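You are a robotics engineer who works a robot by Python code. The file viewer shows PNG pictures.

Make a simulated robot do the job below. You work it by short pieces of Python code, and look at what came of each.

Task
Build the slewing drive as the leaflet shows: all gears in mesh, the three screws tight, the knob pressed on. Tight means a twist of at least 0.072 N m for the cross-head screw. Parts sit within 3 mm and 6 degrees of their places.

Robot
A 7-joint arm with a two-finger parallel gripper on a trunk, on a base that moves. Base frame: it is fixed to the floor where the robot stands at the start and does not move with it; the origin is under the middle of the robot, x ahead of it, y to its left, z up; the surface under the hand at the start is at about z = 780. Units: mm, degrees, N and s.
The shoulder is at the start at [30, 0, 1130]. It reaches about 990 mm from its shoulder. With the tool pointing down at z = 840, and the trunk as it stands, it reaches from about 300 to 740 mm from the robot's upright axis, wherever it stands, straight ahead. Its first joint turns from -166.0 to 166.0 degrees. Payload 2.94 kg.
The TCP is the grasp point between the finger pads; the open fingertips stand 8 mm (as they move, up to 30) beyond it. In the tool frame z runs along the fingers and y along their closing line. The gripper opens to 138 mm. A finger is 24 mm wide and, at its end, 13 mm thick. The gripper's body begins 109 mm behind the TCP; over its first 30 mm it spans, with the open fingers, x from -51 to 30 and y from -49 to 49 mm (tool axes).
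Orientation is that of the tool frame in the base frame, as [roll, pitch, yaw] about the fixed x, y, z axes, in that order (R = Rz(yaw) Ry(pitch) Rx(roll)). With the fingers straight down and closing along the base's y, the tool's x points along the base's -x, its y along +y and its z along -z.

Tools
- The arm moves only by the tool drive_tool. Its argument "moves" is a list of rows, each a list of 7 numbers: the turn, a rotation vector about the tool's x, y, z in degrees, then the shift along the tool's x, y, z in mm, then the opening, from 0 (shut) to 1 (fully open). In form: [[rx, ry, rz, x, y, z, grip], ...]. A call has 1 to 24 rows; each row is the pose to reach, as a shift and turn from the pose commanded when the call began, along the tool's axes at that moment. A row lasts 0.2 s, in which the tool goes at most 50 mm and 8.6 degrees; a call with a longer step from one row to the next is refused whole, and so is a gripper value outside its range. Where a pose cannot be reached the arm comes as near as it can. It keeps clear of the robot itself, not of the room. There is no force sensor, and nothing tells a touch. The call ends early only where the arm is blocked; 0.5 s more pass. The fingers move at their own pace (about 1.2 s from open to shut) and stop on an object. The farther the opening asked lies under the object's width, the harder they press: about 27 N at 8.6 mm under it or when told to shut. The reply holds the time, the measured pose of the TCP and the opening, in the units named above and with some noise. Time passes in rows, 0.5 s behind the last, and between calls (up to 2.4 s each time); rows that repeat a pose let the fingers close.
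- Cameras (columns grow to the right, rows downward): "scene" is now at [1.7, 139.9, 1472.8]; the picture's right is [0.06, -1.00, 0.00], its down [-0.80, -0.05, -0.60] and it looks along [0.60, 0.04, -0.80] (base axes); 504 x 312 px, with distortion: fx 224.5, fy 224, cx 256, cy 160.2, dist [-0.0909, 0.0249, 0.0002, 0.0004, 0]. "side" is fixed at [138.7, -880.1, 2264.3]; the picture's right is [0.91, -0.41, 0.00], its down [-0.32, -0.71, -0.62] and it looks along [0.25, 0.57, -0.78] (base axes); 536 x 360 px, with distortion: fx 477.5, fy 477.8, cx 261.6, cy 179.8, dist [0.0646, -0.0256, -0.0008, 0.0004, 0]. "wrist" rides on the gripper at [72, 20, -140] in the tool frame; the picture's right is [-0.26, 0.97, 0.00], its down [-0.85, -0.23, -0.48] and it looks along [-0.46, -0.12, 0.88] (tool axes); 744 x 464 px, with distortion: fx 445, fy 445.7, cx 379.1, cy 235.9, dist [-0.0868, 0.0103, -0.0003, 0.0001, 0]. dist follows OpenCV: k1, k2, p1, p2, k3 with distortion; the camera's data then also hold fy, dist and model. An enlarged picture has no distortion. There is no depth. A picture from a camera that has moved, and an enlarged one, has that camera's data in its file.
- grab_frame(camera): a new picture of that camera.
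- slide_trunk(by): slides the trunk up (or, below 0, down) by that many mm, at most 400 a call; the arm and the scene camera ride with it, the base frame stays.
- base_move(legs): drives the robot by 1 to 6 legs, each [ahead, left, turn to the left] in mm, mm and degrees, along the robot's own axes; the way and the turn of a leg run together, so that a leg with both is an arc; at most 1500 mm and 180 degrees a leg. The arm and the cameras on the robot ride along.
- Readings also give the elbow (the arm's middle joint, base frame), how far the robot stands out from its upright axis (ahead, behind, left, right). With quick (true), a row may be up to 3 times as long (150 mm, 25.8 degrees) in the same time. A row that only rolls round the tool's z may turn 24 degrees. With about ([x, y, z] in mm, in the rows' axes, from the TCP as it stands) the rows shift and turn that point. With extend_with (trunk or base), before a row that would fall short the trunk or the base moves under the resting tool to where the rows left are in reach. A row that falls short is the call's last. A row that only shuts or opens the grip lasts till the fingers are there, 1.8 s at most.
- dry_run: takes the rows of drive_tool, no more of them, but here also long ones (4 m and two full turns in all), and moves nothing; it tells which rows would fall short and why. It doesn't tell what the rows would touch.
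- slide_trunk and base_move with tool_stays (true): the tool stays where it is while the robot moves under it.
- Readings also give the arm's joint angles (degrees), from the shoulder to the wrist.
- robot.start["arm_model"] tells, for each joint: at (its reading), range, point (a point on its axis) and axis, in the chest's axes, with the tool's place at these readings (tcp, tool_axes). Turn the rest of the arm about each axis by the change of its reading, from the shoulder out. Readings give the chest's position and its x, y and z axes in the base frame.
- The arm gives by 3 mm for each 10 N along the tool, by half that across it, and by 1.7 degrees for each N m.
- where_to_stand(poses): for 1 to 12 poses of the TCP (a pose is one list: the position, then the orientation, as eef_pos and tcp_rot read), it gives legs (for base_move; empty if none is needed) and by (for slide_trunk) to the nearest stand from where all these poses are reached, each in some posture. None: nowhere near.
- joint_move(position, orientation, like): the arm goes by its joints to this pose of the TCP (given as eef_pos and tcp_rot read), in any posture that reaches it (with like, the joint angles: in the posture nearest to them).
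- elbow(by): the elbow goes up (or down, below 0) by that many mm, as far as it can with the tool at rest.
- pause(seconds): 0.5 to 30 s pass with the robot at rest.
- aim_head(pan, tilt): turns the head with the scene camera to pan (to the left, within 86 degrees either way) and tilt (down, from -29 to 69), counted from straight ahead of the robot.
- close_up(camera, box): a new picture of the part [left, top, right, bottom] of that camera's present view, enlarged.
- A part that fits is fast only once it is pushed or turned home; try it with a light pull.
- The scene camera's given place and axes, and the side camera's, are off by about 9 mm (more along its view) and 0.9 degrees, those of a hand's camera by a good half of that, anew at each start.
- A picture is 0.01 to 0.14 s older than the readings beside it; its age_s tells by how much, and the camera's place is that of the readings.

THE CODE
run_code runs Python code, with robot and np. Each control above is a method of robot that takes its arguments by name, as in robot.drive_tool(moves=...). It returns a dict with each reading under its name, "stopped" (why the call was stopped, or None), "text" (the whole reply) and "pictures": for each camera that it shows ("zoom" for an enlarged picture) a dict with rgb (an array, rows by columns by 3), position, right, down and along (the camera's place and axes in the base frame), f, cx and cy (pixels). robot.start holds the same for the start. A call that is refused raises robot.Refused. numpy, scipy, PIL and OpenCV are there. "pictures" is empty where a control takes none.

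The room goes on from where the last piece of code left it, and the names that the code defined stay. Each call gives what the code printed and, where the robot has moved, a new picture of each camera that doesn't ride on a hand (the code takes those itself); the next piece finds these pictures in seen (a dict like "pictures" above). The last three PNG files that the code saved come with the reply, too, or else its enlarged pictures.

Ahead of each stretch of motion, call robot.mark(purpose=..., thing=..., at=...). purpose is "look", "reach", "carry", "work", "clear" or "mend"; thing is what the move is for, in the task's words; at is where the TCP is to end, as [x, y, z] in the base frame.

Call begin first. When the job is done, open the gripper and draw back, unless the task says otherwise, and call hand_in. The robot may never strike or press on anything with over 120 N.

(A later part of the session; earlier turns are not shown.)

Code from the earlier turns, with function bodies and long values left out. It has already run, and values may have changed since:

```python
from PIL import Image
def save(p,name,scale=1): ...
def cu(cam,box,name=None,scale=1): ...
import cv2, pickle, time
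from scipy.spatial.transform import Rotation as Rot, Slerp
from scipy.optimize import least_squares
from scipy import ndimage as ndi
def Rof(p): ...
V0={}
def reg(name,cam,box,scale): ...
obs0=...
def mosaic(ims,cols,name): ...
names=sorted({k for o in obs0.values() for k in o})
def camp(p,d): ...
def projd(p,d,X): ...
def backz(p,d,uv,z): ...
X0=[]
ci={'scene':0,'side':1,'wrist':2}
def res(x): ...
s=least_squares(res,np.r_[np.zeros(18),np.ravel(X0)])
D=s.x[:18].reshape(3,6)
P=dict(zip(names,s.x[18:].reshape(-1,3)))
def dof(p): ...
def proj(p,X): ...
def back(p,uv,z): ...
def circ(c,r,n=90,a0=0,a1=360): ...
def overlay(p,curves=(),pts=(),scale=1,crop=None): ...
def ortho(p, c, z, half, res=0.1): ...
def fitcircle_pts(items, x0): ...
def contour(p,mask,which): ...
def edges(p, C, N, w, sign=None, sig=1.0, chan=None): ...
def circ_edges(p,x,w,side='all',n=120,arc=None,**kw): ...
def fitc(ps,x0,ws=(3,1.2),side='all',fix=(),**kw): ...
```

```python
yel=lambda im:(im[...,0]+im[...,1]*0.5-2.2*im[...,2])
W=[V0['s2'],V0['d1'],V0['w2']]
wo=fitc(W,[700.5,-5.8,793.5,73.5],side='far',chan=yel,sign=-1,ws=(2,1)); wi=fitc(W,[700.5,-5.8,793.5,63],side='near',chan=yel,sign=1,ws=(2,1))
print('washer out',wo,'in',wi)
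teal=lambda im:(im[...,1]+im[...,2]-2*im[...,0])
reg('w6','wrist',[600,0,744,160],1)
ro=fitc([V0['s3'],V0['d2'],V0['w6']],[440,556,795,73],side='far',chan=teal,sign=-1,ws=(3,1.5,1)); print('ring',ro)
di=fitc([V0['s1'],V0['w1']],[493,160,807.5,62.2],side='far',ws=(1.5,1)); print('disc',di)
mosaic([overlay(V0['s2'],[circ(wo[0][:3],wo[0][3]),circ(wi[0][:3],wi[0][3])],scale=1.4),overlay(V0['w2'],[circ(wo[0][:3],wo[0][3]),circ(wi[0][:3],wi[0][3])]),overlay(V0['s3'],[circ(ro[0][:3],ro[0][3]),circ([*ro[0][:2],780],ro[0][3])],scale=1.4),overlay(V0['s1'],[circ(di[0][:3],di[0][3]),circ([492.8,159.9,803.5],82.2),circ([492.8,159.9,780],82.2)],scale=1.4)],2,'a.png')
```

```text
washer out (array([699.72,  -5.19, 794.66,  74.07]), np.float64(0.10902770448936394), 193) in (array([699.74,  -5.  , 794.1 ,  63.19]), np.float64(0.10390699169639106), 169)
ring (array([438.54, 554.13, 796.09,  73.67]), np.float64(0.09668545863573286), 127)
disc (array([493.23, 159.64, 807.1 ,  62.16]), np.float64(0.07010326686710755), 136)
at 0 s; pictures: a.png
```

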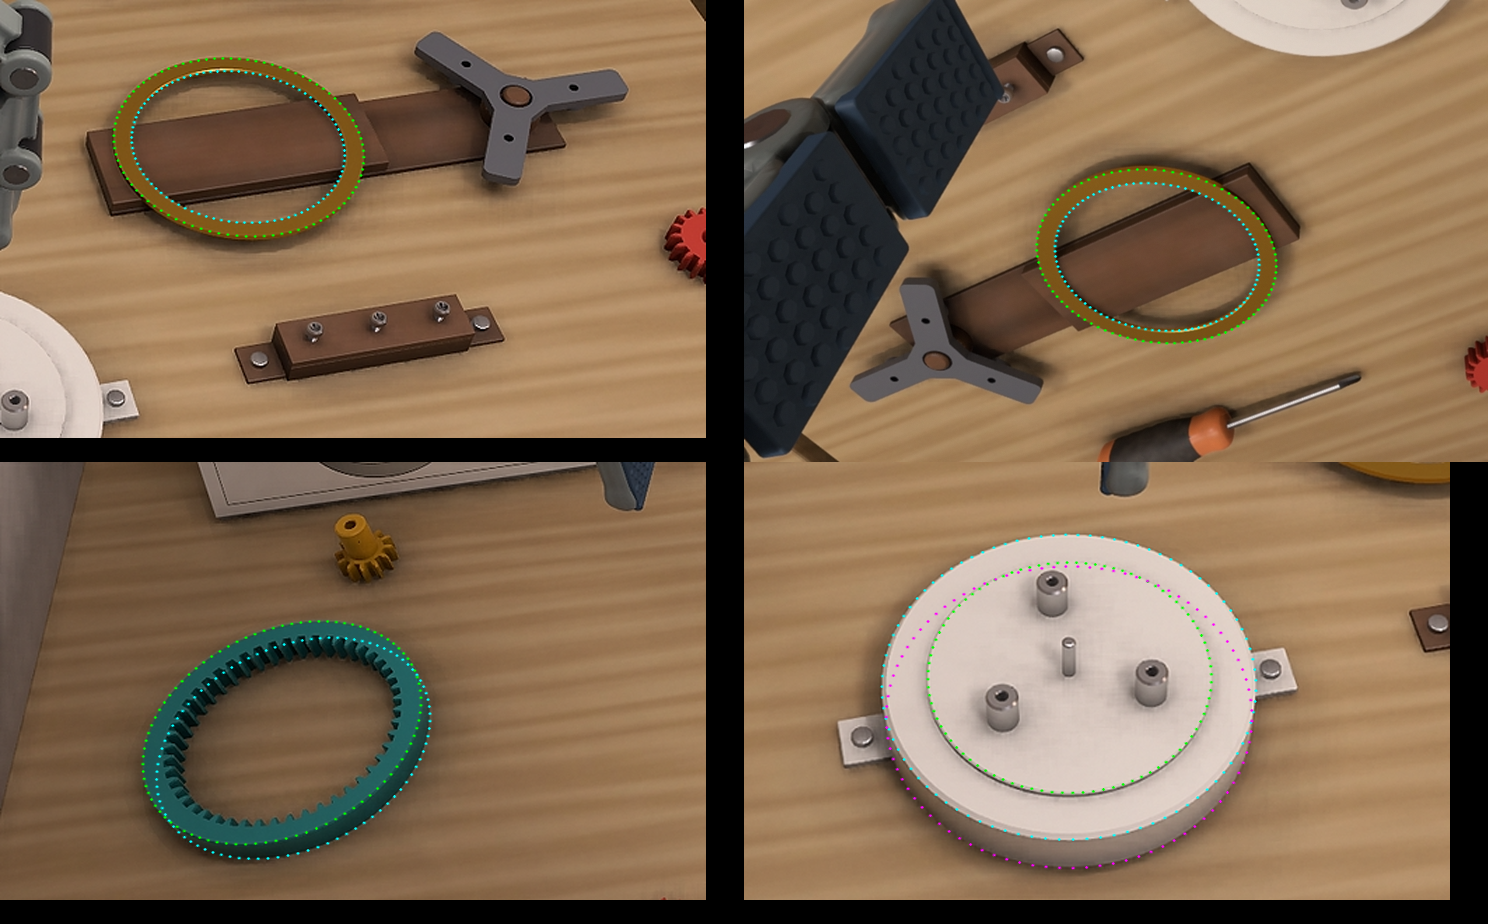

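```python
p=reg('d5','side',[0,130,330,360],1); save(p,'a.png',2)
q=reg('s7','scene',[175,85,275,150],1); save(q,'b.png',2)
def rawray(p,uv):
    K=np.array([[p['f'],0,p['cx']],[0,p.get('fy',p['f']),p['cy']],[0,0,1]])
    n=cv2.undistortPoints(np.array(uv,float).reshape(-1,1,2),K,np.array(p['dist'])).reshape(-1,2)
    return n*p['f']+[p['cx'],p['cy']]
sc=dict(robot.start['pictures']['scene'],cam='scene'); sd=dict(robot.start['pictures']['side'],cam='side')
print(back(sc,rawray(sc,[(96,246),(250,222),(368,196),(339,83),(135,141),(235,128),(116,67)]),780))
print(back(sd,rawray(sd,[(117,137),(279,344),(419,236),(268,163),(302,143)]),780))
print(robot.where_to_stand(poses=[[859,182,815,180,0,180],[743,-175,820,180,0,180],[570,552,830,180,0,180],[493,160,835,180,0,180],[868,-60,815,180,0,180],[305,536,815,180,0,180]])['text'])
```

```text
[[ 175.61  638.08  780.  ]
 [ 284.94  161.3   780.  ]
 [ 396.08 -251.2   780.  ]
 [1082.74 -273.81  780.  ]
 [ 613.31  670.73  780.  ]
 [ 707.49  251.97  780.  ]
 [1198.36 1025.61  780.  ]]
[[ 177.63  639.    780.  ]
 [ 423.56 -430.48  780.  ]
 [1056.38 -282.51  780.  ]
 [ 701.58  252.76  780.  ]
 [ 879.65  295.71  780.  ]]
legs: [[375.0, 75.0, 0.0], [0.0, 0.0, 30.0]]
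by: -300.0
at 0 s; pictures: scene, side, a.png, b.png
```

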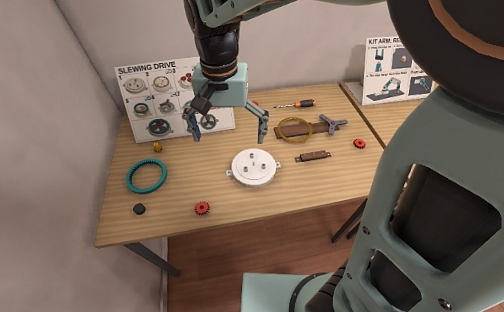

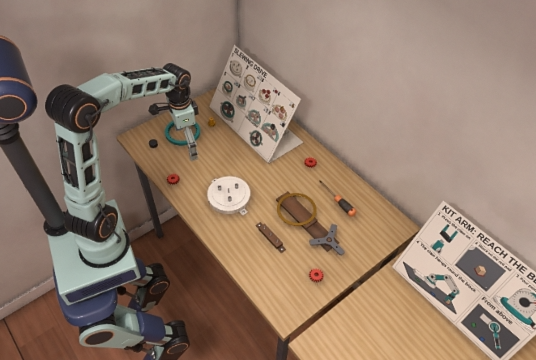

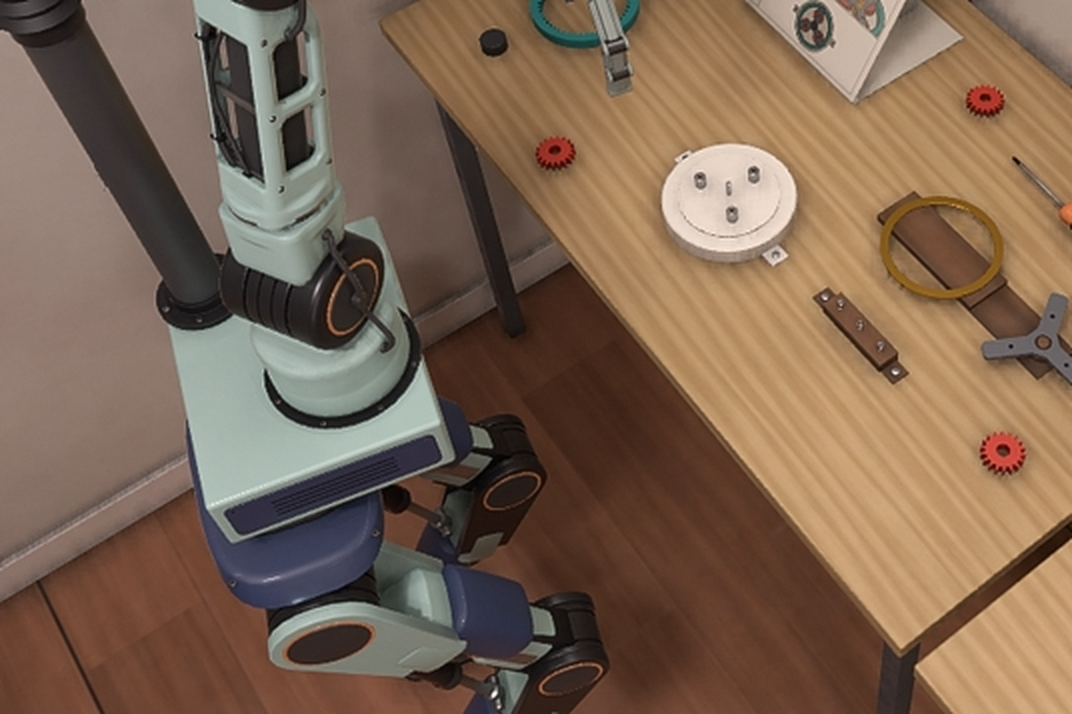

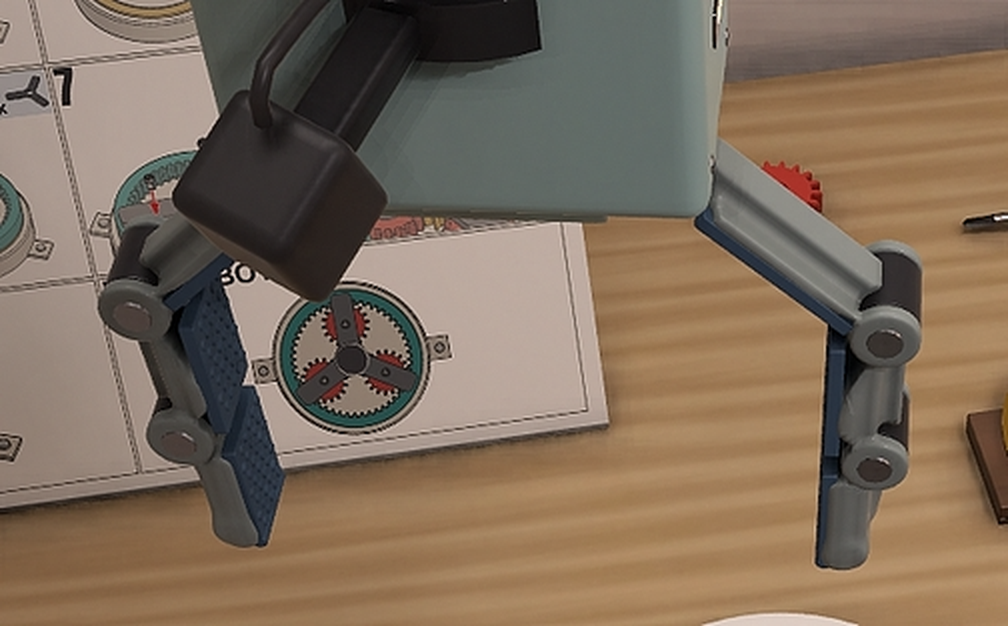

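```python
p=V0['d5']
def sympair(a,b):
    a=(np.array(a)+.5)/2-.5; b=(np.array(b)+.5)/2-.5
    s=least_squares(lambda x:np.r_[proj(p,[x[0],x[1],x[2]])-a,proj(p,[x[0],-x[1],x[2]])-b],[100,100,800]); return s.x,np.abs(s.fun).max()
print('chest top front',sympair((375,216),(440,425)))
print('knee',sympair((520,430),(592,610)))
for z in (960,990): print(z,back(sc,rawray(sc,[(243,273),(300,274)]),z))
for y in (-150,-180,-200):
    for uv in [(383,505),(380,555),(350,585),(455,460),(236,543)]:
        c,R=camp(p,dof(p)); B=back(p,(np.array(uv)+.5)/2-.5,700); print(y,uv,c+(B-c)*(y-c[1])/(B[1]-c[1]))
# leaflet corners
def tri(items):
    s=least_squares(lambda X:np.concatenate([proj(p,X)-uv for p,uv in items]),[600,200,900]); return s.x,np.abs(s.fun).max()
print('leaflet top left',tri([(sc,rawray(sc,[(115,67)])[0]),(sd,rawray(sd,[(234,45)])[0])]))
q=reg('d6','side',[20,210,190,360],1); save(q,'a.png',2)
```

```text
chest top front (array([  98.29,  130.6 , 1016.56]), np.float64(0.6012620978454208))
knee (array([177.74, 134.97, 493.79]), np.float64(1.6483171273890775))
960 [[ 99.74 162.62 960.  ]
 [102.55  41.74 960.  ]]
990 [[ 94.67 160.99 990.  ]
 [ 97.32  47.14 990.  ]]
-150 (383, 505) [  23.81 -150.    948.2 ]
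-150 (380, 555) [   0.15 -150.    856.13]
-150 (350, 585) [ -38.37 -150.    819.5 ]
-150 (455, 460) [  99.2  -150.    979.81]
-150 (236, 543) [-103.4  -150.    979.13]
-180 (383, 505) [  28.57 -180.   1002.08]
-180 (380, 555) [   5.87 -180.    913.77]
-180 (350, 585) [ -31.07 -180.    878.65]
-180 (455, 460) [ 100.87 -180.   1032.39]
-180 (236, 543) [ -93.43 -180.   1031.74]
-200 (383, 505) [  31.74 -200.   1037.99]
-200 (380, 555) [   9.69 -200.    952.2 ]
-200 (350, 585) [ -26.2  -200.    918.08]
-200 (455, 460) [ 101.98 -200.   1067.44]
-200 (236, 543) [ -86.78 -200.   1066.81]
leaflet top left (array([ 738.63,  684.3 , 1050.03]), np.float64(0.16753694100586358))
at 0 s; pictures: a.png
```

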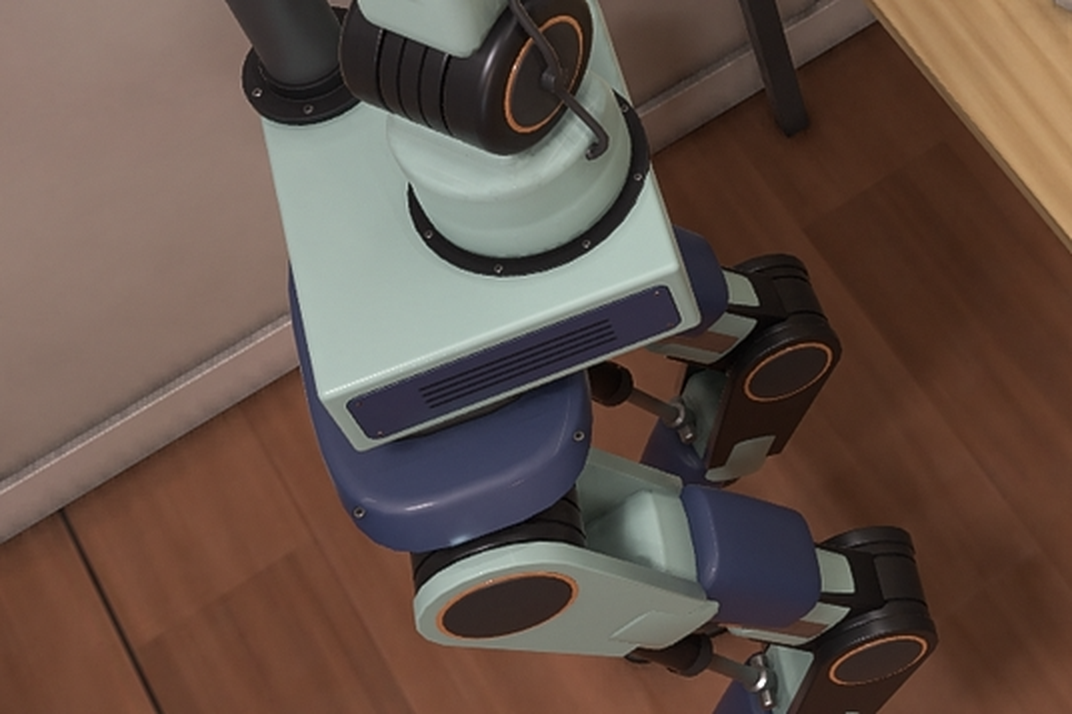

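```python
def Rdown(yaw):  # yaw 0 = the start orientation (camera toward -x); + is anticlockwise from above
    return Rot.from_euler('z',yaw,degrees=True)*Rot.from_euler('xyz',[180,0,180],degrees=True)
CMD=dict(p=np.array([373.9,216.9,1084.8]),R=Rdown(0),g=1.0)
def row(p,R,g):
    return [*np.degrees((CMD['R'].inv()*R).as_rotvec()),*CMD['R'].inv().apply(np.asarray(p,float)-CMD['p']),g]
for z in (811,880):
  for rad in (720,730,740,750,320,300):
    r=robot.dry_run(moves=[row([rad,0,z+60],Rdown(0),.5),row([rad,0,z],Rdown(0),.5)]); print(z,rad,r['text'][:200])
for ang in (-45,-30,30,45):
  for rad in (700,730):
    a=np.radians(ang); r=robot.dry_run(moves=[row([rad*np.cos(a),rad*np.sin(a),870],Rdown(0),.5),row([rad*np.cos(a),rad*np.sin(a),811],Rdown(0),.5)]); print(ang,rad,r['text'][:200])
```

```text
811 720 every row is in reach
811 730 every row is in reach
811 740 every row is in reach
811 750 would fall short: row 1, 2 (row 1: the arm is stretched; short by 9.0 mm and 0.0 degrees; no clear posture reaches the last pose from here; it does with the base 100.0 mm ahead and 0.0 to the left; it
811 320 every row is in reach
811 300 every row is in reach
880 720 every row is in reach
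880 730 every row is in reach
880 740 every row is in reach
880 750 would fall short: row 1, 2 (row 1: the arm is stretched; short by 15.0 mm and 0.0 degrees; no clear posture reaches the last pose from here; it does with the base 100.0 mm ahead and 0.0 to the left; i
880 320 every row is in reach
880 300 every row is in reach
-45 700 every row is in reach
-45 730 every row is in reach
-30 700 every row is in reach
-30 730 every row is in reach
30 700 every row is in reach
30 730 every row is in reach
45 700 every row is in reach
45 730 every row is in reach
at 0 s; pictures: scene, side
```

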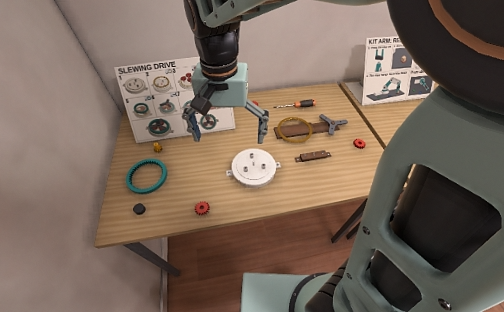

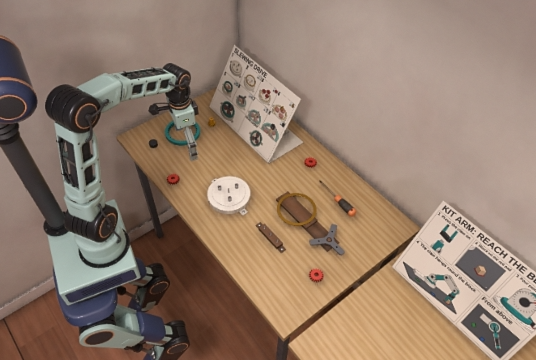

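```python
robot.mark(purpose='reach',thing='washer (step up to the table so that all parts are in reach)',at=[478,323,1085])
r=robot.base_move(legs=[[165,8,13]]); print(r['text'])
```

```text
t: 1.6
eef_pos: [478.2, 319.6, 1084.5]
tcp_rot: [-180.0, 0.0, -167.3]
grip_width: 137.9
joint angles: [-42.8, 7.2, -11.5, 109.4, 1.6, 63.5, 30.7]
elbow: [239.5, 95.1, 1482.8]
trunk travel left (down, up): [-350.0, 104.0]
robot x, y, heading: [159.3, 22.4, 12.6]
stands out: [425.0, 283.0, 310.0, 283.0]
chest position: [162.0, 26.6, 1129.5]
chest axes: [[0.9755, 0.22, -0.0001], [-0.22, 0.9755, 0.0], [0.0001, 0.0, 1.0]]
head pan, tilt: [3.4, 53.0]
at 2 s; pictures: scene, side
```

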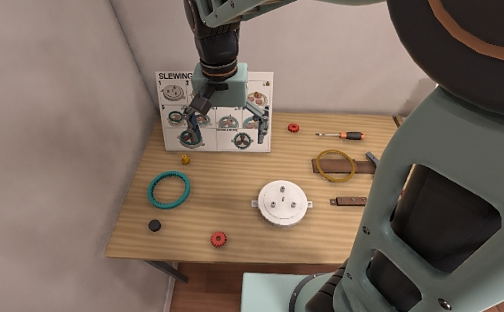

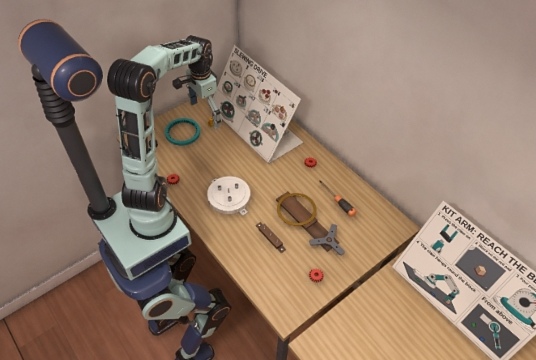

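```python
print(r['joint angles'],r['eef_pos'],r['tcp_rot'],r['chest position'])
SIZE={'scene':(504,312),'side':(536,360),'wrist':(744,464)}
RAW={}
def grab(cam):
    p=robot.grab_frame(camera=cam)['pictures'][cam]; p['cam']=cam; RAW[cam]=p; return p
def rawproj(p,X):
    c,R=camp(p,dof(p)); q=(np.atleast_2d(np.asarray(X,float))-c)@R
    K=np.array([[p['f'],0,p['cx']],[0,p['fy'],p['cy']],[0,0,1]])
    return cv2.projectPoints(q,np.zeros(3),np.zeros(3),K,np.array(p['dist'],float))[0].reshape(-1,2)
def zat(cam,X,zoom=6,fresh=False):
    p=grab(cam) if fresh or cam not in RAW else RAW[cam]
    u,v=rawproj(p,X)[0]; Wd,H=SIZE[cam]; w,h=Wd/zoom,H/zoom
    l=int(round(np.clip(u-w/2,0,Wd-w))); t=int(round(np.clip(v-h/2,0,H-h)))
    q=cu(cam,[l,t,min(Wd,l+int(np.ceil(w))),min(H,t+int(np.ceil(h)))]); q['cam']=cam
    if 'd' in p: q['d']=p['d']
    return q
w=grab('wrist'); grab('scene'); grab('side')
print(w['position'],Rof(w))
V1={}
V1['wb']=zat('wrist',P['pin'],6); V1['sb']=zat('scene',P['pin'],6); V1['db']=zat('side',P['pin'],6)
mosaic([w,overlay(V1['wb'],pts=[P[k] for k in ['pA','pB','pC','pin']]),overlay(V1['sb'],pts=[P[k] for k in ['pA','pB','pC','pin']],scale=1.4),overlay(V1['db'],pts=[P[k] for k in ['pA','pB','pC','pin']],scale=1.3)],2,'a.png')
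```

```text
[-42.8, 7.2, -11.5, 109.4, 1.6, 63.5, 30.7] [478.2, 319.6, 1084.5] [-180.0, 0.0, -167.3] [162.0, 26.6, 1129.5]
[ 404.4  323.3 1224.9] [[ 0.04  0.88  0.48]
 [ 1.   -0.04 -0.02]
 [ 0.    0.48 -0.88]]
at 2 s; pictures: a.png
```

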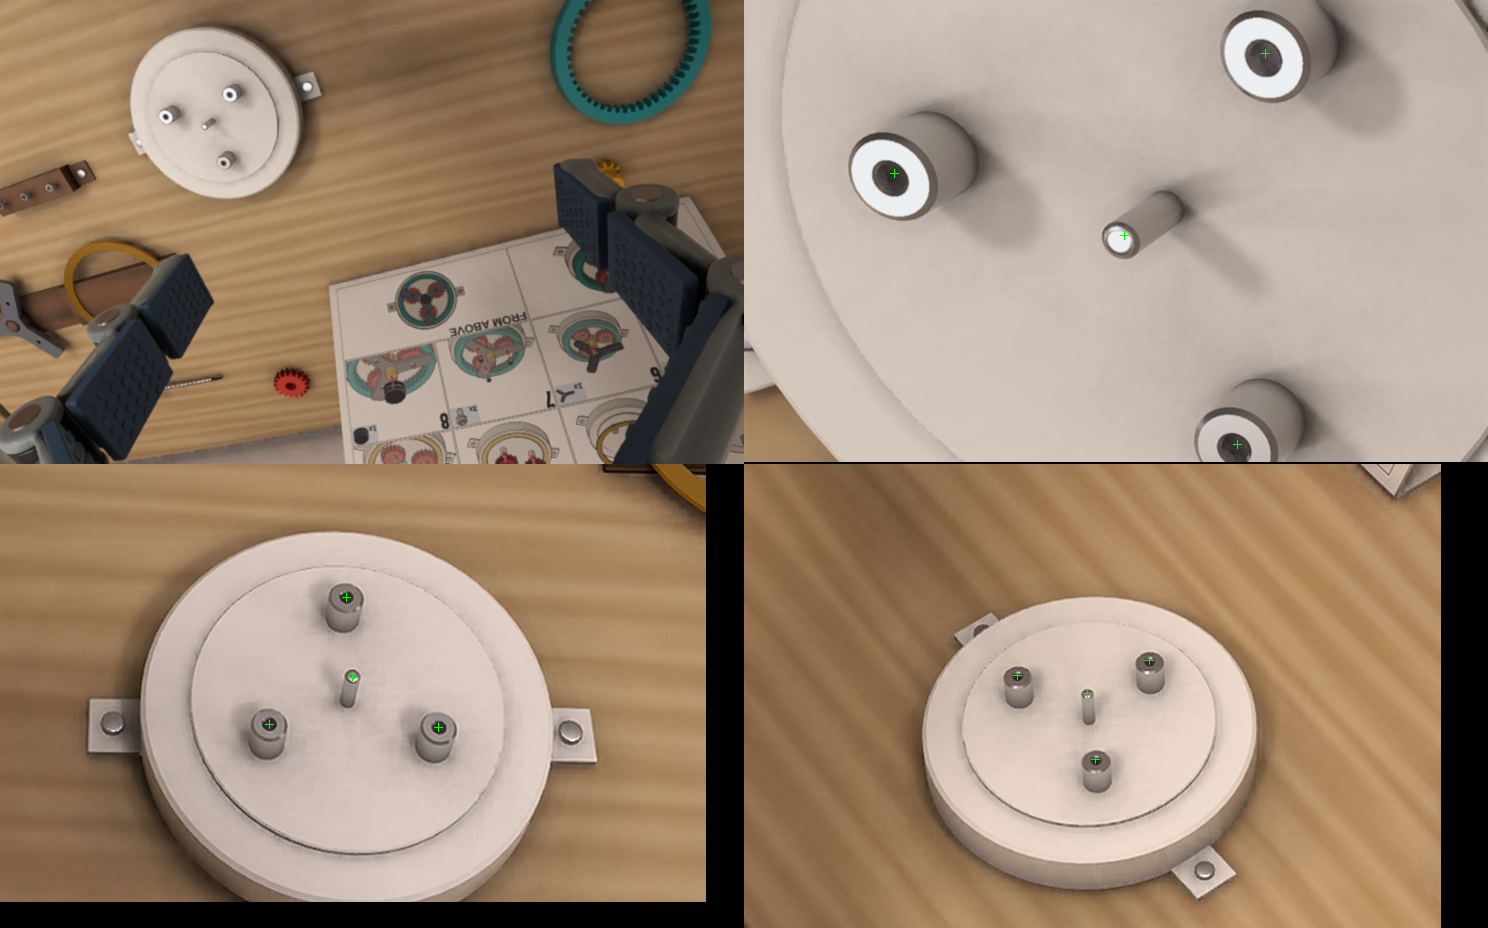

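```python
def findc(p,X,r,search=2.5,w=0.45,sign=None,chan=None,freer=True,side='all',arc=None,sig=0.8):
    # circle of radius r in the level plane through X; coarse search, then edge fit
    X=np.array(X,float); res_=0.1; half=r+search+1
    o=ortho(p,X,X[2],half,res_).astype(np.float32)
    if chan is not None: o=chan(o)[...,None].astype(np.float32)
    o=cv2.GaussianBlur(o,(0,0),1.5); o=o.reshape(o.shape[0],o.shape[1],-1).mean(2)
    gy,gx=np.gradient(o); m=int(round(r/res_))+2
    yy,xx=np.mgrid[-m:m+1,-m:m+1]; rr=np.hypot(xx,yy)+1e-9; ring=np.exp(-0.5*((rr-r/res_)/1.2)**2)
    if arc is not None:
        an=np.degrees(np.arctan2(-xx,-yy)); ring=ring*(((an-arc[0])%360)<=(arc[1]-arc[0]))
    if sign is None:
        g=np.hypot(gx,gy)+1e-6; wgt=np.sqrt(g)
        A=cv2.filter2D((wgt*(gx*gx-gy*gy)/g**2).astype(np.float32),-1,(ring*(xx*xx-yy*yy)/rr**2).astype(np.float32))+cv2.filter2D((wgt*2*gx*gy/g**2).astype(np.float32),-1,(ring*2*xx*yy/rr**2).astype(np.float32))
    else:
        g=np.sqrt(np.hypot(gx,gy))+1e-6
        A=sign*(cv2.filter2D((gx/g).astype(np.float32),-1,(ring*xx/rr).astype(np.float32))+cv2.filter2D((gy/g).astype(np.float32),-1,(ring*yy/rr).astype(np.float32)))
    n=o.shape[0]; c=(n-1)/2; Y,Xx=np.mgrid[:n,:n]; A[np.hypot(Y-c,Xx-c)>search/res_]=-1e9
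    i,j=np.unravel_index(A.argmax(),A.shape); x0=[X[0]-(i-c)*res_,X[1]-(j-c)*res_,X[2],r]
    return fitc([p],x0,ws=(w,w*0.8),fix=(2,) if freer else (2,3),sign=sign,chan=chan,side=side,arc=arc,sig=sig)
def nrm(p,X):
    uv=proj(p,X); return (uv-[p['cx'],p['cy']])/p['f']
for k in ['pA','pB','pC']:
    for nm,p in [('w1',V0['w1']),('wb',V1['wb'])]:
        print(k,nm,findc(p,P[k],5.7),findc(p,P[k],2.5,sign=1))
print(findc(V1['wb'],P['pin'],1.7))
for p,R_,t in [(V0['w1'],Rdown(0),np.array([374.2,216.8,1085.2])),(w,Rdown(12.71),np.array([479.3,320.4,1085.0]))]:
    print(R_.inv().apply(p['position']-t),(R_.inv().as_matrix()@Rof(p)).T.round(4).tolist())
```

```text
pA w1 (array([529.48, 169.33, 825.83,   6.04]), np.float64(0.07753279715185535), 70) (array([529.26, 169.19, 825.83,   2.76]), np.float64(0.01882975766304762), 95)
pA wb (array([530.08, 168.49, 825.83,   6.03]), np.float64(0.007097451606683958), 72) (array([529.69, 168.77, 825.83,   2.42]), np.float64(0.04708231928546236), 82)
pB w1 (array([466.5 , 187.02, 825.82,   5.96]), np.float64(0.03094741718193239), 112) (array([466.61, 186.97, 825.82,   2.78]), np.float64(0.012710059134142027), 112)
pB wb (array([467.31, 186.43, 825.82,   6.05]), np.float64(0.011183324260079175), 120) (array([467.42, 186.78, 825.82,   2.54]), np.float64(0.038479851868196135), 79)
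pC w1 (array([482.47, 123.91, 825.83,   5.94]), np.float64(0.01699877146645079), 87) (array([482.58, 123.83, 825.83,   2.75]), np.float64(0.013330631282091776), 111)
pC wb (array([483.2 , 123.1 , 825.83,   6.05]), np.float64(0.008322678876108824), 120) (array([483.29, 123.49, 825.83,   2.49]), np.float64(0.038663979322567155), 86)
(array([493.89, 158.7 , 829.37,   1.73]), np.float64(0.02193950170630199), 103)
[  72.3   19.4 -139. ] [[-0.2619, 0.9651, -0.0005], [-0.849, -0.2306, -0.4754], [-0.4589, -0.1241, 0.8798]]
[  72.43   19.31 -139.9 ] [[-0.2633, 0.9647, -0.0002], [-0.8485, -0.2317, -0.4759], [-0.4591, -0.1251, 0.8795]]
at 2 s; pictures: none, as the robot has not moved
```

```python
CMD.update(p=np.array([479.0,320.2,1084.9]),R=Rdown(12.71),g=1.0)
a=cu('wrist',[110,245,234,322]); b=cu('wrist',[540,150,664,227]); a['cam']=b['cam']='wrist'; V1['fa']=a; V1['fb']=b
c=zat('scene',CMD['p']+Rdown(12.71).apply([0,-69,0]),6); d=zat('side',CMD['p']+Rdown(12.71).apply([0,0,-20]),6); V1['fc']=c; V1['fd']=d
def T2W(X): return CMD['p']+CMD['R'].apply(X)
tp=[T2W([x,y,8]) for x in (-12,12) for y in (-69,69)]
mosaic([overlay(a,pts=tp),overlay(b,pts=tp),overlay(c,pts=tp,scale=1.4),overlay(d,pts=tp,scale=1.3)],2,'a.png')
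```

```text
at 2 s; pictures: a.png
```

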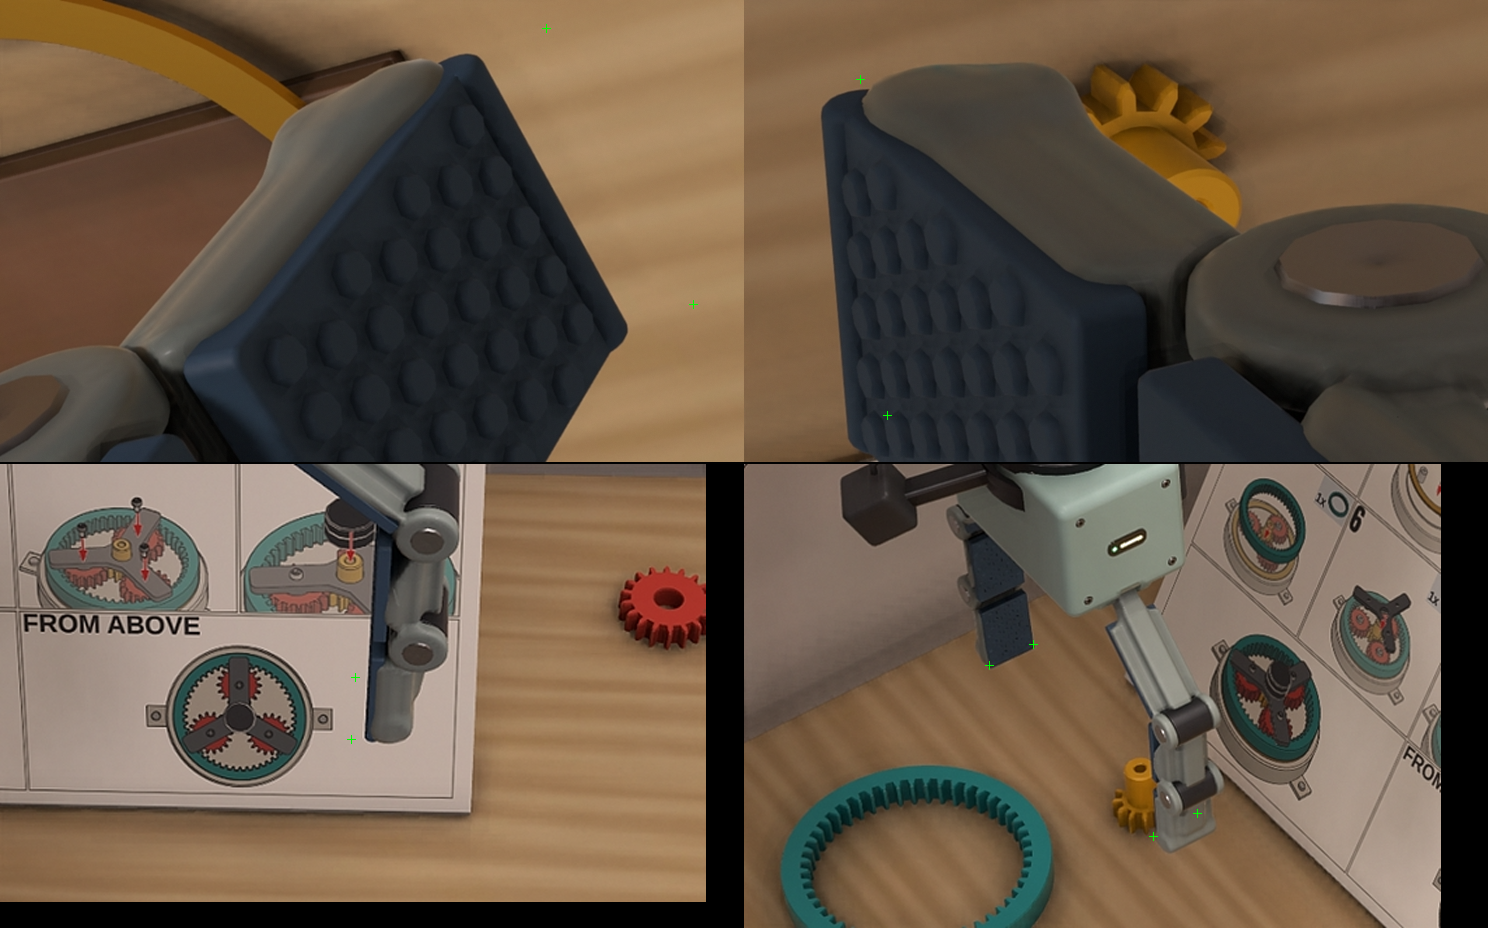

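```python
# ---- joint fit: mounts, stops, points
RM=Rof(dict(right=np.array([-0.2626,0.9649,0.]),down=np.array([-0.8488,-0.2311,-0.4757]),along=np.array([-0.459,-0.1246,0.8796])))
TM=np.array([72.2,19.6,-139.7])
STOPS=[]   # each: cam, R (camera axes), c (camera place), obs {name:(xn,yn,sigma)}
def addstop(cam,R,c,obs,tag=''):
    STOPS.append(dict(cam=cam,R=R,c=np.array(c,float),obs=obs,tag=tag)); return len(STOPS)-1
def pn(p,uv,scale=1): return ((np.array(uv,float)+.5)/scale-.5-[p['cx'],p['cy']])/p['f']
for cam in ['scene','side','wrist']:
    ob={}
    for v,o in obs0.items():
        p=V0[v]
        if p['cam']==cam:
            for n,uv in o.items(): ob[n]=(*pn(p,uv,p['scale']),0.6/p['f'])
            p0=p
    if cam=='wrist':
        for k in ['pA','pB','pC']: ob[k]=(*nrm(V0['w1'],findc(V0['w1'],P[k],6)[0][:3]),0.3/V0['w1']['f'])
        addstop(cam,Rdown(0).as_matrix()@RM,np.array([374.0,216.9,1084.9])+Rdown(0).apply(TM),ob,'start')
    else: addstop(cam,Rof(p0),p0['position'],ob,'start')
FEAT={'pA':(6,None),'pB':(6,None),'pC':(6,None),'pin':(1.7,None),'P1':(7.5,1),'P2':(7.5,1),'P3':(7.5,1),'sun':(3,1),'c1':(2.9,1),'c2':(2.9,1),'c3':(2.9,1)}
def measure(cam,keys,show=None,search=2.5):
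    ob={}; ims=[]; pics={}
    for k in keys:
        p=zat(cam,P[k],6); pics[k]=p; r_,sg=FEAT[k]
        try:
            x,e,n=findc(p,P[k],r_,sign=sg,search=search,w=0.45 if cam=='wrist' else 0.9)
        except Exception as ex: print(k,'failed',ex); continue
        ok=e<0.1 and n>50 and abs(x[3]-r_)<0.5
        print(cam,k,(x[:2]-P[k][:2]),round(x[3],2),round(e,3),n,'' if ok else 'REJECT')
        if ok: ob[k]=(*nrm(p,x[:3]),0.4/p['f'])
    return ob,pics
ob,pics=measure('wrist',['pA','pB','pC','pin','P3'])
addstop('wrist',CMD['R'].as_matrix()@RM,T2W(TM),ob,'stand')
ob,pics=measure('scene',['pA','pB','pC','P1','P3','sun'])
addstop('scene',Rof(RAW['scene']),RAW['scene']['position'],ob,'stand')
TIPS=[((12,-69),pn(V1['fa'],(477,53))),((-12,-69),pn(V1['fa'],(630,333))),((12,69),pn(V1['fb'],(77,98))),((-12,69),pn(V1['fb'],(106,446)))]
EQ=[['pA','pB','pC'],['P1','P2','P3'],['bL','bR'],['rL','rR'],['s1','s2','s3'],['c1','c2','c3']]
def rv(v): return Rot.from_rotvec(np.radians(v)).as_matrix()
def BA(verbose=True):
    global D,SD
    nm=sorted({k for s in STOPS for k in s['obs']}); ix={k:i for i,k in enumerate(nm)}; ns=len(STOPS)
    pre=[(np.array([ix[k] for k in s['obs']],int),np.array(list(s['obs'].values())).reshape(-1,3)) for s in STOPS]
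    def f(x):
        Dm=x[:18].reshape(3,6); S=x[18:18+6*ns].reshape(ns,6); X=x[18+6*ns:-2].reshape(-1,3); hw,tz=x[-2:]; out=[]
        for s,(ii,o),e in zip(STOPS,pre,S):
            d=Dm[ci[s['cam']]]+e; R=s['R']@rv(d[3:]); c=s['c']+s['R']@d[:3]; q=(X[ii]-c)@R
            out.append(((q[:,:2]/q[:,2:]-o[:,:2])/o[:,2:]).ravel())
            out.append(e/np.array({'wrist':[.4]*3+[.06]*3,'scene':[.4]*3+[.03]*3,'side':[.01]*3+[.001]*3}[s['cam']])/s.get('loose',1))
        for k,sc_ in enumerate([1,1,.55]): out.append(Dm[k]/(sc_*np.array([5,5,8,.55,.55,.55])))
        d=Dm[2]; R=RM@rv(d[3:]); c=TM+RM@d[:3]
        for (xx,yy),o in TIPS:
            q=(np.array([np.sign(xx)*hw,yy,tz])-c)@R; out.append((q[:2]/q[2]-o)/0.002)
        out.append([(hw-12)/.7,(tz-8)/.5])
        for g in EQ:
            g=[k for k in g if k in ix]; out.append([(X[ix[a],2]-X[ix[g[0]],2])/0.05 for a in g[1:]])
        cen=X[[ix['pA'],ix['pB'],ix['pC']],:2].mean(0)
        out.append((X[ix['pin'],:2]-cen)/0.05); out.append([(np.linalg.norm(X[ix[k],:2]-cen)-37.5)/0.03 for k in ['pA','pB','pC']])
        out.append([(X[ix['P1'],2]-792)/1.0])
        return np.concatenate([np.ravel(o) for o in out])
    x0=np.r_[D.ravel(),np.ravel([s.get('e',np.zeros(6)) for s in STOPS]),np.ravel([P[k] for k in nm]),12,8]
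    s=least_squares(f,x0,loss='soft_l1',f_scale=2,x_scale='jac',max_nfev=30)
    D=s.x[:18].reshape(3,6)
    for st,e in zip(STOPS,s.x[18:18+6*ns].reshape(ns,6)): st['e']=e
    for k,X in zip(nm,s.x[18+6*ns:-2].reshape(-1,3)): P[k]=X
    sd_=np.sqrt(np.diag(np.linalg.pinv(s.jac.T@s.jac)))
    if verbose: print('D',D[2],'sd',sd_[12:18],'cost',round(s.cost,1),len(s.fun)-len(s.x),'tip',s.x[-2:],'pin',P['pin'],'posts z',P['pA'][2],'last e',STOPS[-1]['e'])
BA(); print(D); print({k:v.round(1).tolist() for k,v in P.items()})
```

```text
wrist pA [ 0.83 -0.58] 6.04 0.008 120 
wrist pB [ 0.75 -0.43] 6.05 0.009 120 
wrist pC [ 0.71 -0.9 ] 6.05 0.008 120 
wrist pin [ 0.95 -1.18] 1.73 0.019 104 
wrist P3 [ 1.99 -1.41] 7.89 0.018 120 
scene pA [ 0.23 -0.21] 6.22 0.08 98 
scene pB [ 0.48 -0.2 ] 6.26 0.094 108 
scene pC [ 0.45 -0.36] 6.28 0.069 107 
scene P1 [ 0.2  -0.28] 7.84 0.038 120 
scene P3 [ 1.2  -0.27] 7.72 0.048 118 
scene sun [ 0.54 -0.13] 3.35 0.084 120 
D [ 4.29 -5.14  0.29  0.2  -0.21 -0.34] sd [0.37 0.41 0.54 0.1  0.1  0.1 ] cost 22.4 90 tip [12.17  7.86] pin [493.09 163.85 829.43] posts z 824.5581688032499 last e [ 0.02  0.    0.12 -0.   -0.    0.01]
[[  3.   -10.38   7.62  -0.12   0.8    0.49]
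 [  1.02   0.03   8.85  -0.14   0.69  -0.29]
 [  4.29  -5.14   0.29   0.2   -0.21  -0.34]]
{'P1': [323.3, 326.9, 791.7], 'P2': [639.0, -268.2, 791.7], 'P3': [858.2, 186.3, 791.7], 'bL': [470.1, 253.8, 784.7], 'bR': [515.8, 73.6, 784.7], 'c1': [706.4, -159.7, 799.1], 'c2': [769.5, -143.8, 799.1], 'c3': [751.7, -206.4, 799.1], 'hang': [876.4, -97.8, 811.2], 'knob': [305.6, 538.4, 794.6], 'pA': [529.4, 173.1, 824.6], 'pB': [466.9, 190.8, 824.6], 'pC': [482.9, 127.8, 824.6], 'peg': [742.9, -169.9, 799.4], 'pin': [493.1, 163.8, 829.4], 'rL': [545.8, -4.6, 783.9], 'rR': [577.5, -128.5, 783.9], 's1': [553.0, -31.2, 803.8], 's2': [561.5, -66.5, 803.8], 's3': [570.8, -101.4, 803.8], 'sun': [570.0, 555.4, 814.2], 'tip': [846.9, 90.5, 783.6]}
at 2 s; pictures: 088_zoom.png, 089_zoom.png, 090_zoom.png
```

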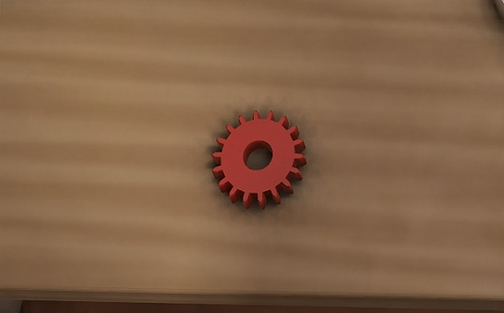

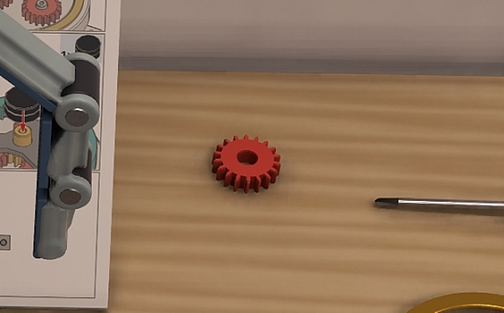

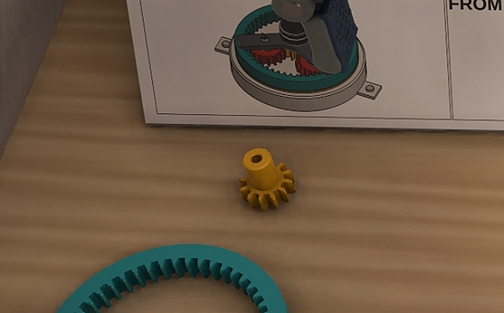

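```python
LOG=[]
def sstep(u): u=np.clip(u,0,1); return u*u*(3-2*u)
def rounded(pts,rad):
    pts=[np.array(q,float) for q in pts]; out=[pts[0]]
    for i in range(1,len(pts)-1):
        a,b,c=pts[i-1],pts[i],pts[i+1]; la,lc=np.linalg.norm(a-b),np.linalg.norm(c-b); rr=rad[i-1] if np.ndim(rad) else rad
        A=b+(a-b)/max(la,1e-9)*min(rr,la*(0.5 if i>1 else 0.75)); C=b+(c-b)/max(lc,1e-9)*min(rr,lc*(0.5 if i<len(pts)-2 else 0.75))
        for t in np.linspace(0,1,25): out.append((1-t)**2*A+2*t*(1-t)*b+t*t*C)
    out.append(pts[-1]); out=np.array(out); s=np.r_[0,np.cumsum(np.linalg.norm(np.diff(out,axis=0),axis=1)+1e-9)]
    u=np.linspace(0,1,401); return np.stack([np.interp(u*s[-1],s,out[:,k]) for k in range(3)],1),s[-1]
def plan(pts,R1=None,g=None,gat=0.0,rad=40,turn=(0,1),v=44,wmax=8.2,v0=12,v1=8,acc=14,rvec=None,p0=None,R0=None,g0=None):
    p0=CMD['p'] if p0 is None else p0; R0=CMD['R'] if R0 is None else R0; g0=CMD['g'] if g0 is None else g0
    R1=R0 if R1 is None else R1; g=g0 if g is None else g
    Q,L=rounded([p0]+list(pts),rad); u=np.linspace(0,1,401)
    w=np.degrees((R0.inv()*R1).as_rotvec()) if rvec is None else np.array(rvec,float); ang=np.linalg.norm(w)
    a=np.clip((u-turn[0])/(turn[1]-turn[0]),0,1); a=0.6*a+0.4*sstep(a)
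    ds=np.maximum(L/400,np.diff(a)*ang*v/wmax); S=np.r_[0,np.cumsum(ds)]; m=(S[1:]+S[:-1])/2
    vel=np.minimum(v,np.minimum(np.sqrt((v0/2)**2+2*acc*m),np.sqrt((v1/2)**2+1.4*acc*(S[-1]-m)))); T=np.r_[0,np.cumsum(ds/vel)]
    n=max(1,int(np.ceil(T[-1]))); uu=np.interp(np.arange(1,n+1)/n*T[-1],T,u); out=[]
    for x in uu:
        out.append((np.array([np.interp(x,u,Q[:,k]) for k in range(3)]),R0*Rot.from_rotvec(np.radians(w)*np.interp(x,u,a)),g if x>=gat else g0))
    return out
def run(poses,quiet=False,**kw):
    r=None
    while poses:
        n=len(poses); k=n if n<=24 else int(np.ceil(n/np.ceil(n/24))); part,poses=poses[:k],poses[k:]
        r=robot.drive_tool(moves=[[float(x) for x in row(*q)] for q in part],**kw); RAW.clear()
        CMD.update(p=np.array(part[-1][0],float),R=part[-1][1],g=part[-1][2])
        e=np.array(r['eef_pos'])-CMD['p']; er=np.degrees((Rot.from_euler('xyz',r['tcp_rot'],degrees=True)*CMD['R'].inv()).as_rotvec())
        LOG.append((CMD['p'].copy(),CMD['R'],e,er,r['grip_width'],r['joint angles'],r['t']))
        if not quiet or r['stopped']: print('t',r['t'],'rows',len(part),'cmd',CMD['p'],'err',e,er,'grip',r['grip_width'],'q',r['joint angles'],'chest z',r['chest position'][2],'STOP '+str(r['stopped']) if r['stopped'] else '')
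        if r['stopped'] or 'short' in r['text']: print(r['text']); raise RuntimeError('stopped')
    return r
def dry(poses):
    k=max(1,int(np.ceil(len(poses)/24))); return robot.dry_run(moves=[[float(x) for x in row(*q)] for q in poses[::-1][::k][::-1]])['text']
def G(mm): return float(np.clip(mm/138,0,1))
def uv_(a): return np.array([np.cos(np.radians(a)),np.sin(np.radians(a)),0])
for v_,p in V0.items(): pass
wo=fitc(W,[699.5,-0.5,793.8,74],side='far',chan=yel,sign=-1,ws=(2,1)); print(wo)
WC=wo[0][:3]; pre=WC-68.6*uv_(13); pre[2]=868
pl=plan([pre+[0,0,70],pre],Rdown(103),G(28),gat=0.1,rad=120,turn=(0,0.9)); print(len(pl),dry(pl))
robot.mark(purpose='reach',thing='washer',at=[float(x) for x in pre])
r=run(pl); w=grab('wrist'); save(w,'a.png')
```

```text
(array([699.63,  -0.15, 793.24,  73.87]), np.float64(0.14993210601996054), 193)
16 every row is in reach
t 5.3 rows 16 cmd [632.79 -15.59 868.  ] err [ 1.41  0.59 -0.4 ] [ 0.29  0.07 -0.  ] grip 27.6 q [9.9, 33.4, -11.1, 113.8, 11.3, 33.8, -118.9] chest z 1129.5
at 5 s; pictures: scene, side, a.png
```

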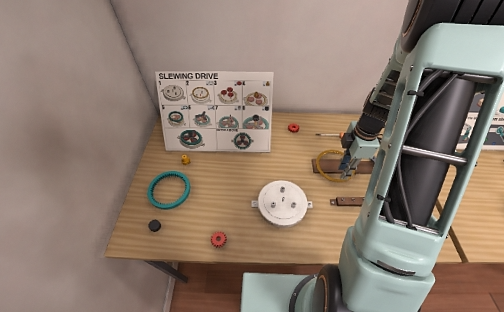

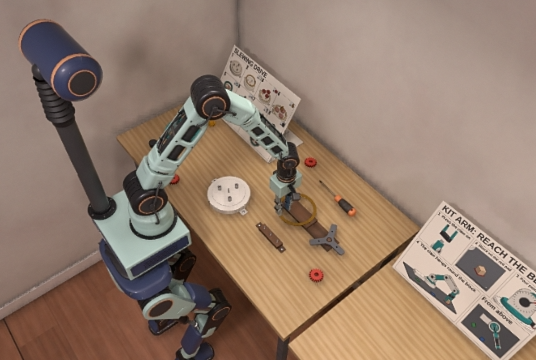

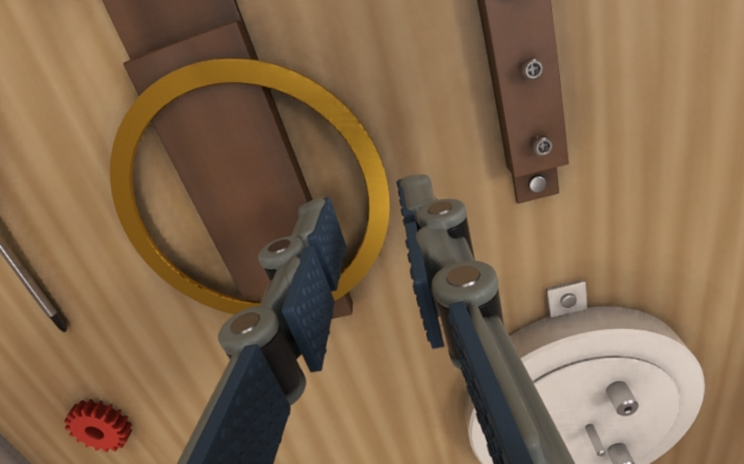

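```python
def toolfrom(p):
    R=Rot.from_matrix(Rof(p)@RM.T); return p['position']-R.apply(TM),R
def showerr(p):
    t,R=toolfrom(p); print('pic-cmd',t-CMD['p'],np.degrees((R*CMD['R'].inv()).as_rotvec()))
showerr(w); w=grab('wrist'); showerr(w)
ob,pics=measure('wrist',['pC','pin','P3'])
z1=zat('wrist',P['s1']); z2=zat('wrist',P['s2']); zt=cu('wrist',[305,160,445,250]); zt['cam']='wrist'; zb=zat('wrist',P['bR'])
zw=cu('wrist',[100,45,400,325]); zw['cam']='wrist'
mosaic([overlay(z1,pts=[P['s1'],P['rL']]),overlay(z2,pts=[P['s2']]),zt,overlay(zw,[circ(WC,74),circ(WC,63.2)])],2,'a.png')
```

```text
pic-cmd [-0.06  0.34 -1.13] [ 0.2  -0.07  0.08]
pic-cmd [-0.06  0.34 -1.13] [ 0.2  -0.07  0.08]
wrist pC [-0.24 -1.46] 5.92 0.023 111 
wrist pin [-0.57 -1.36] 2.03 0.036 109 
wrist P3 [-1.71 -0.33] 7.85 0.013 120
at 5 s; pictures: a.png
```

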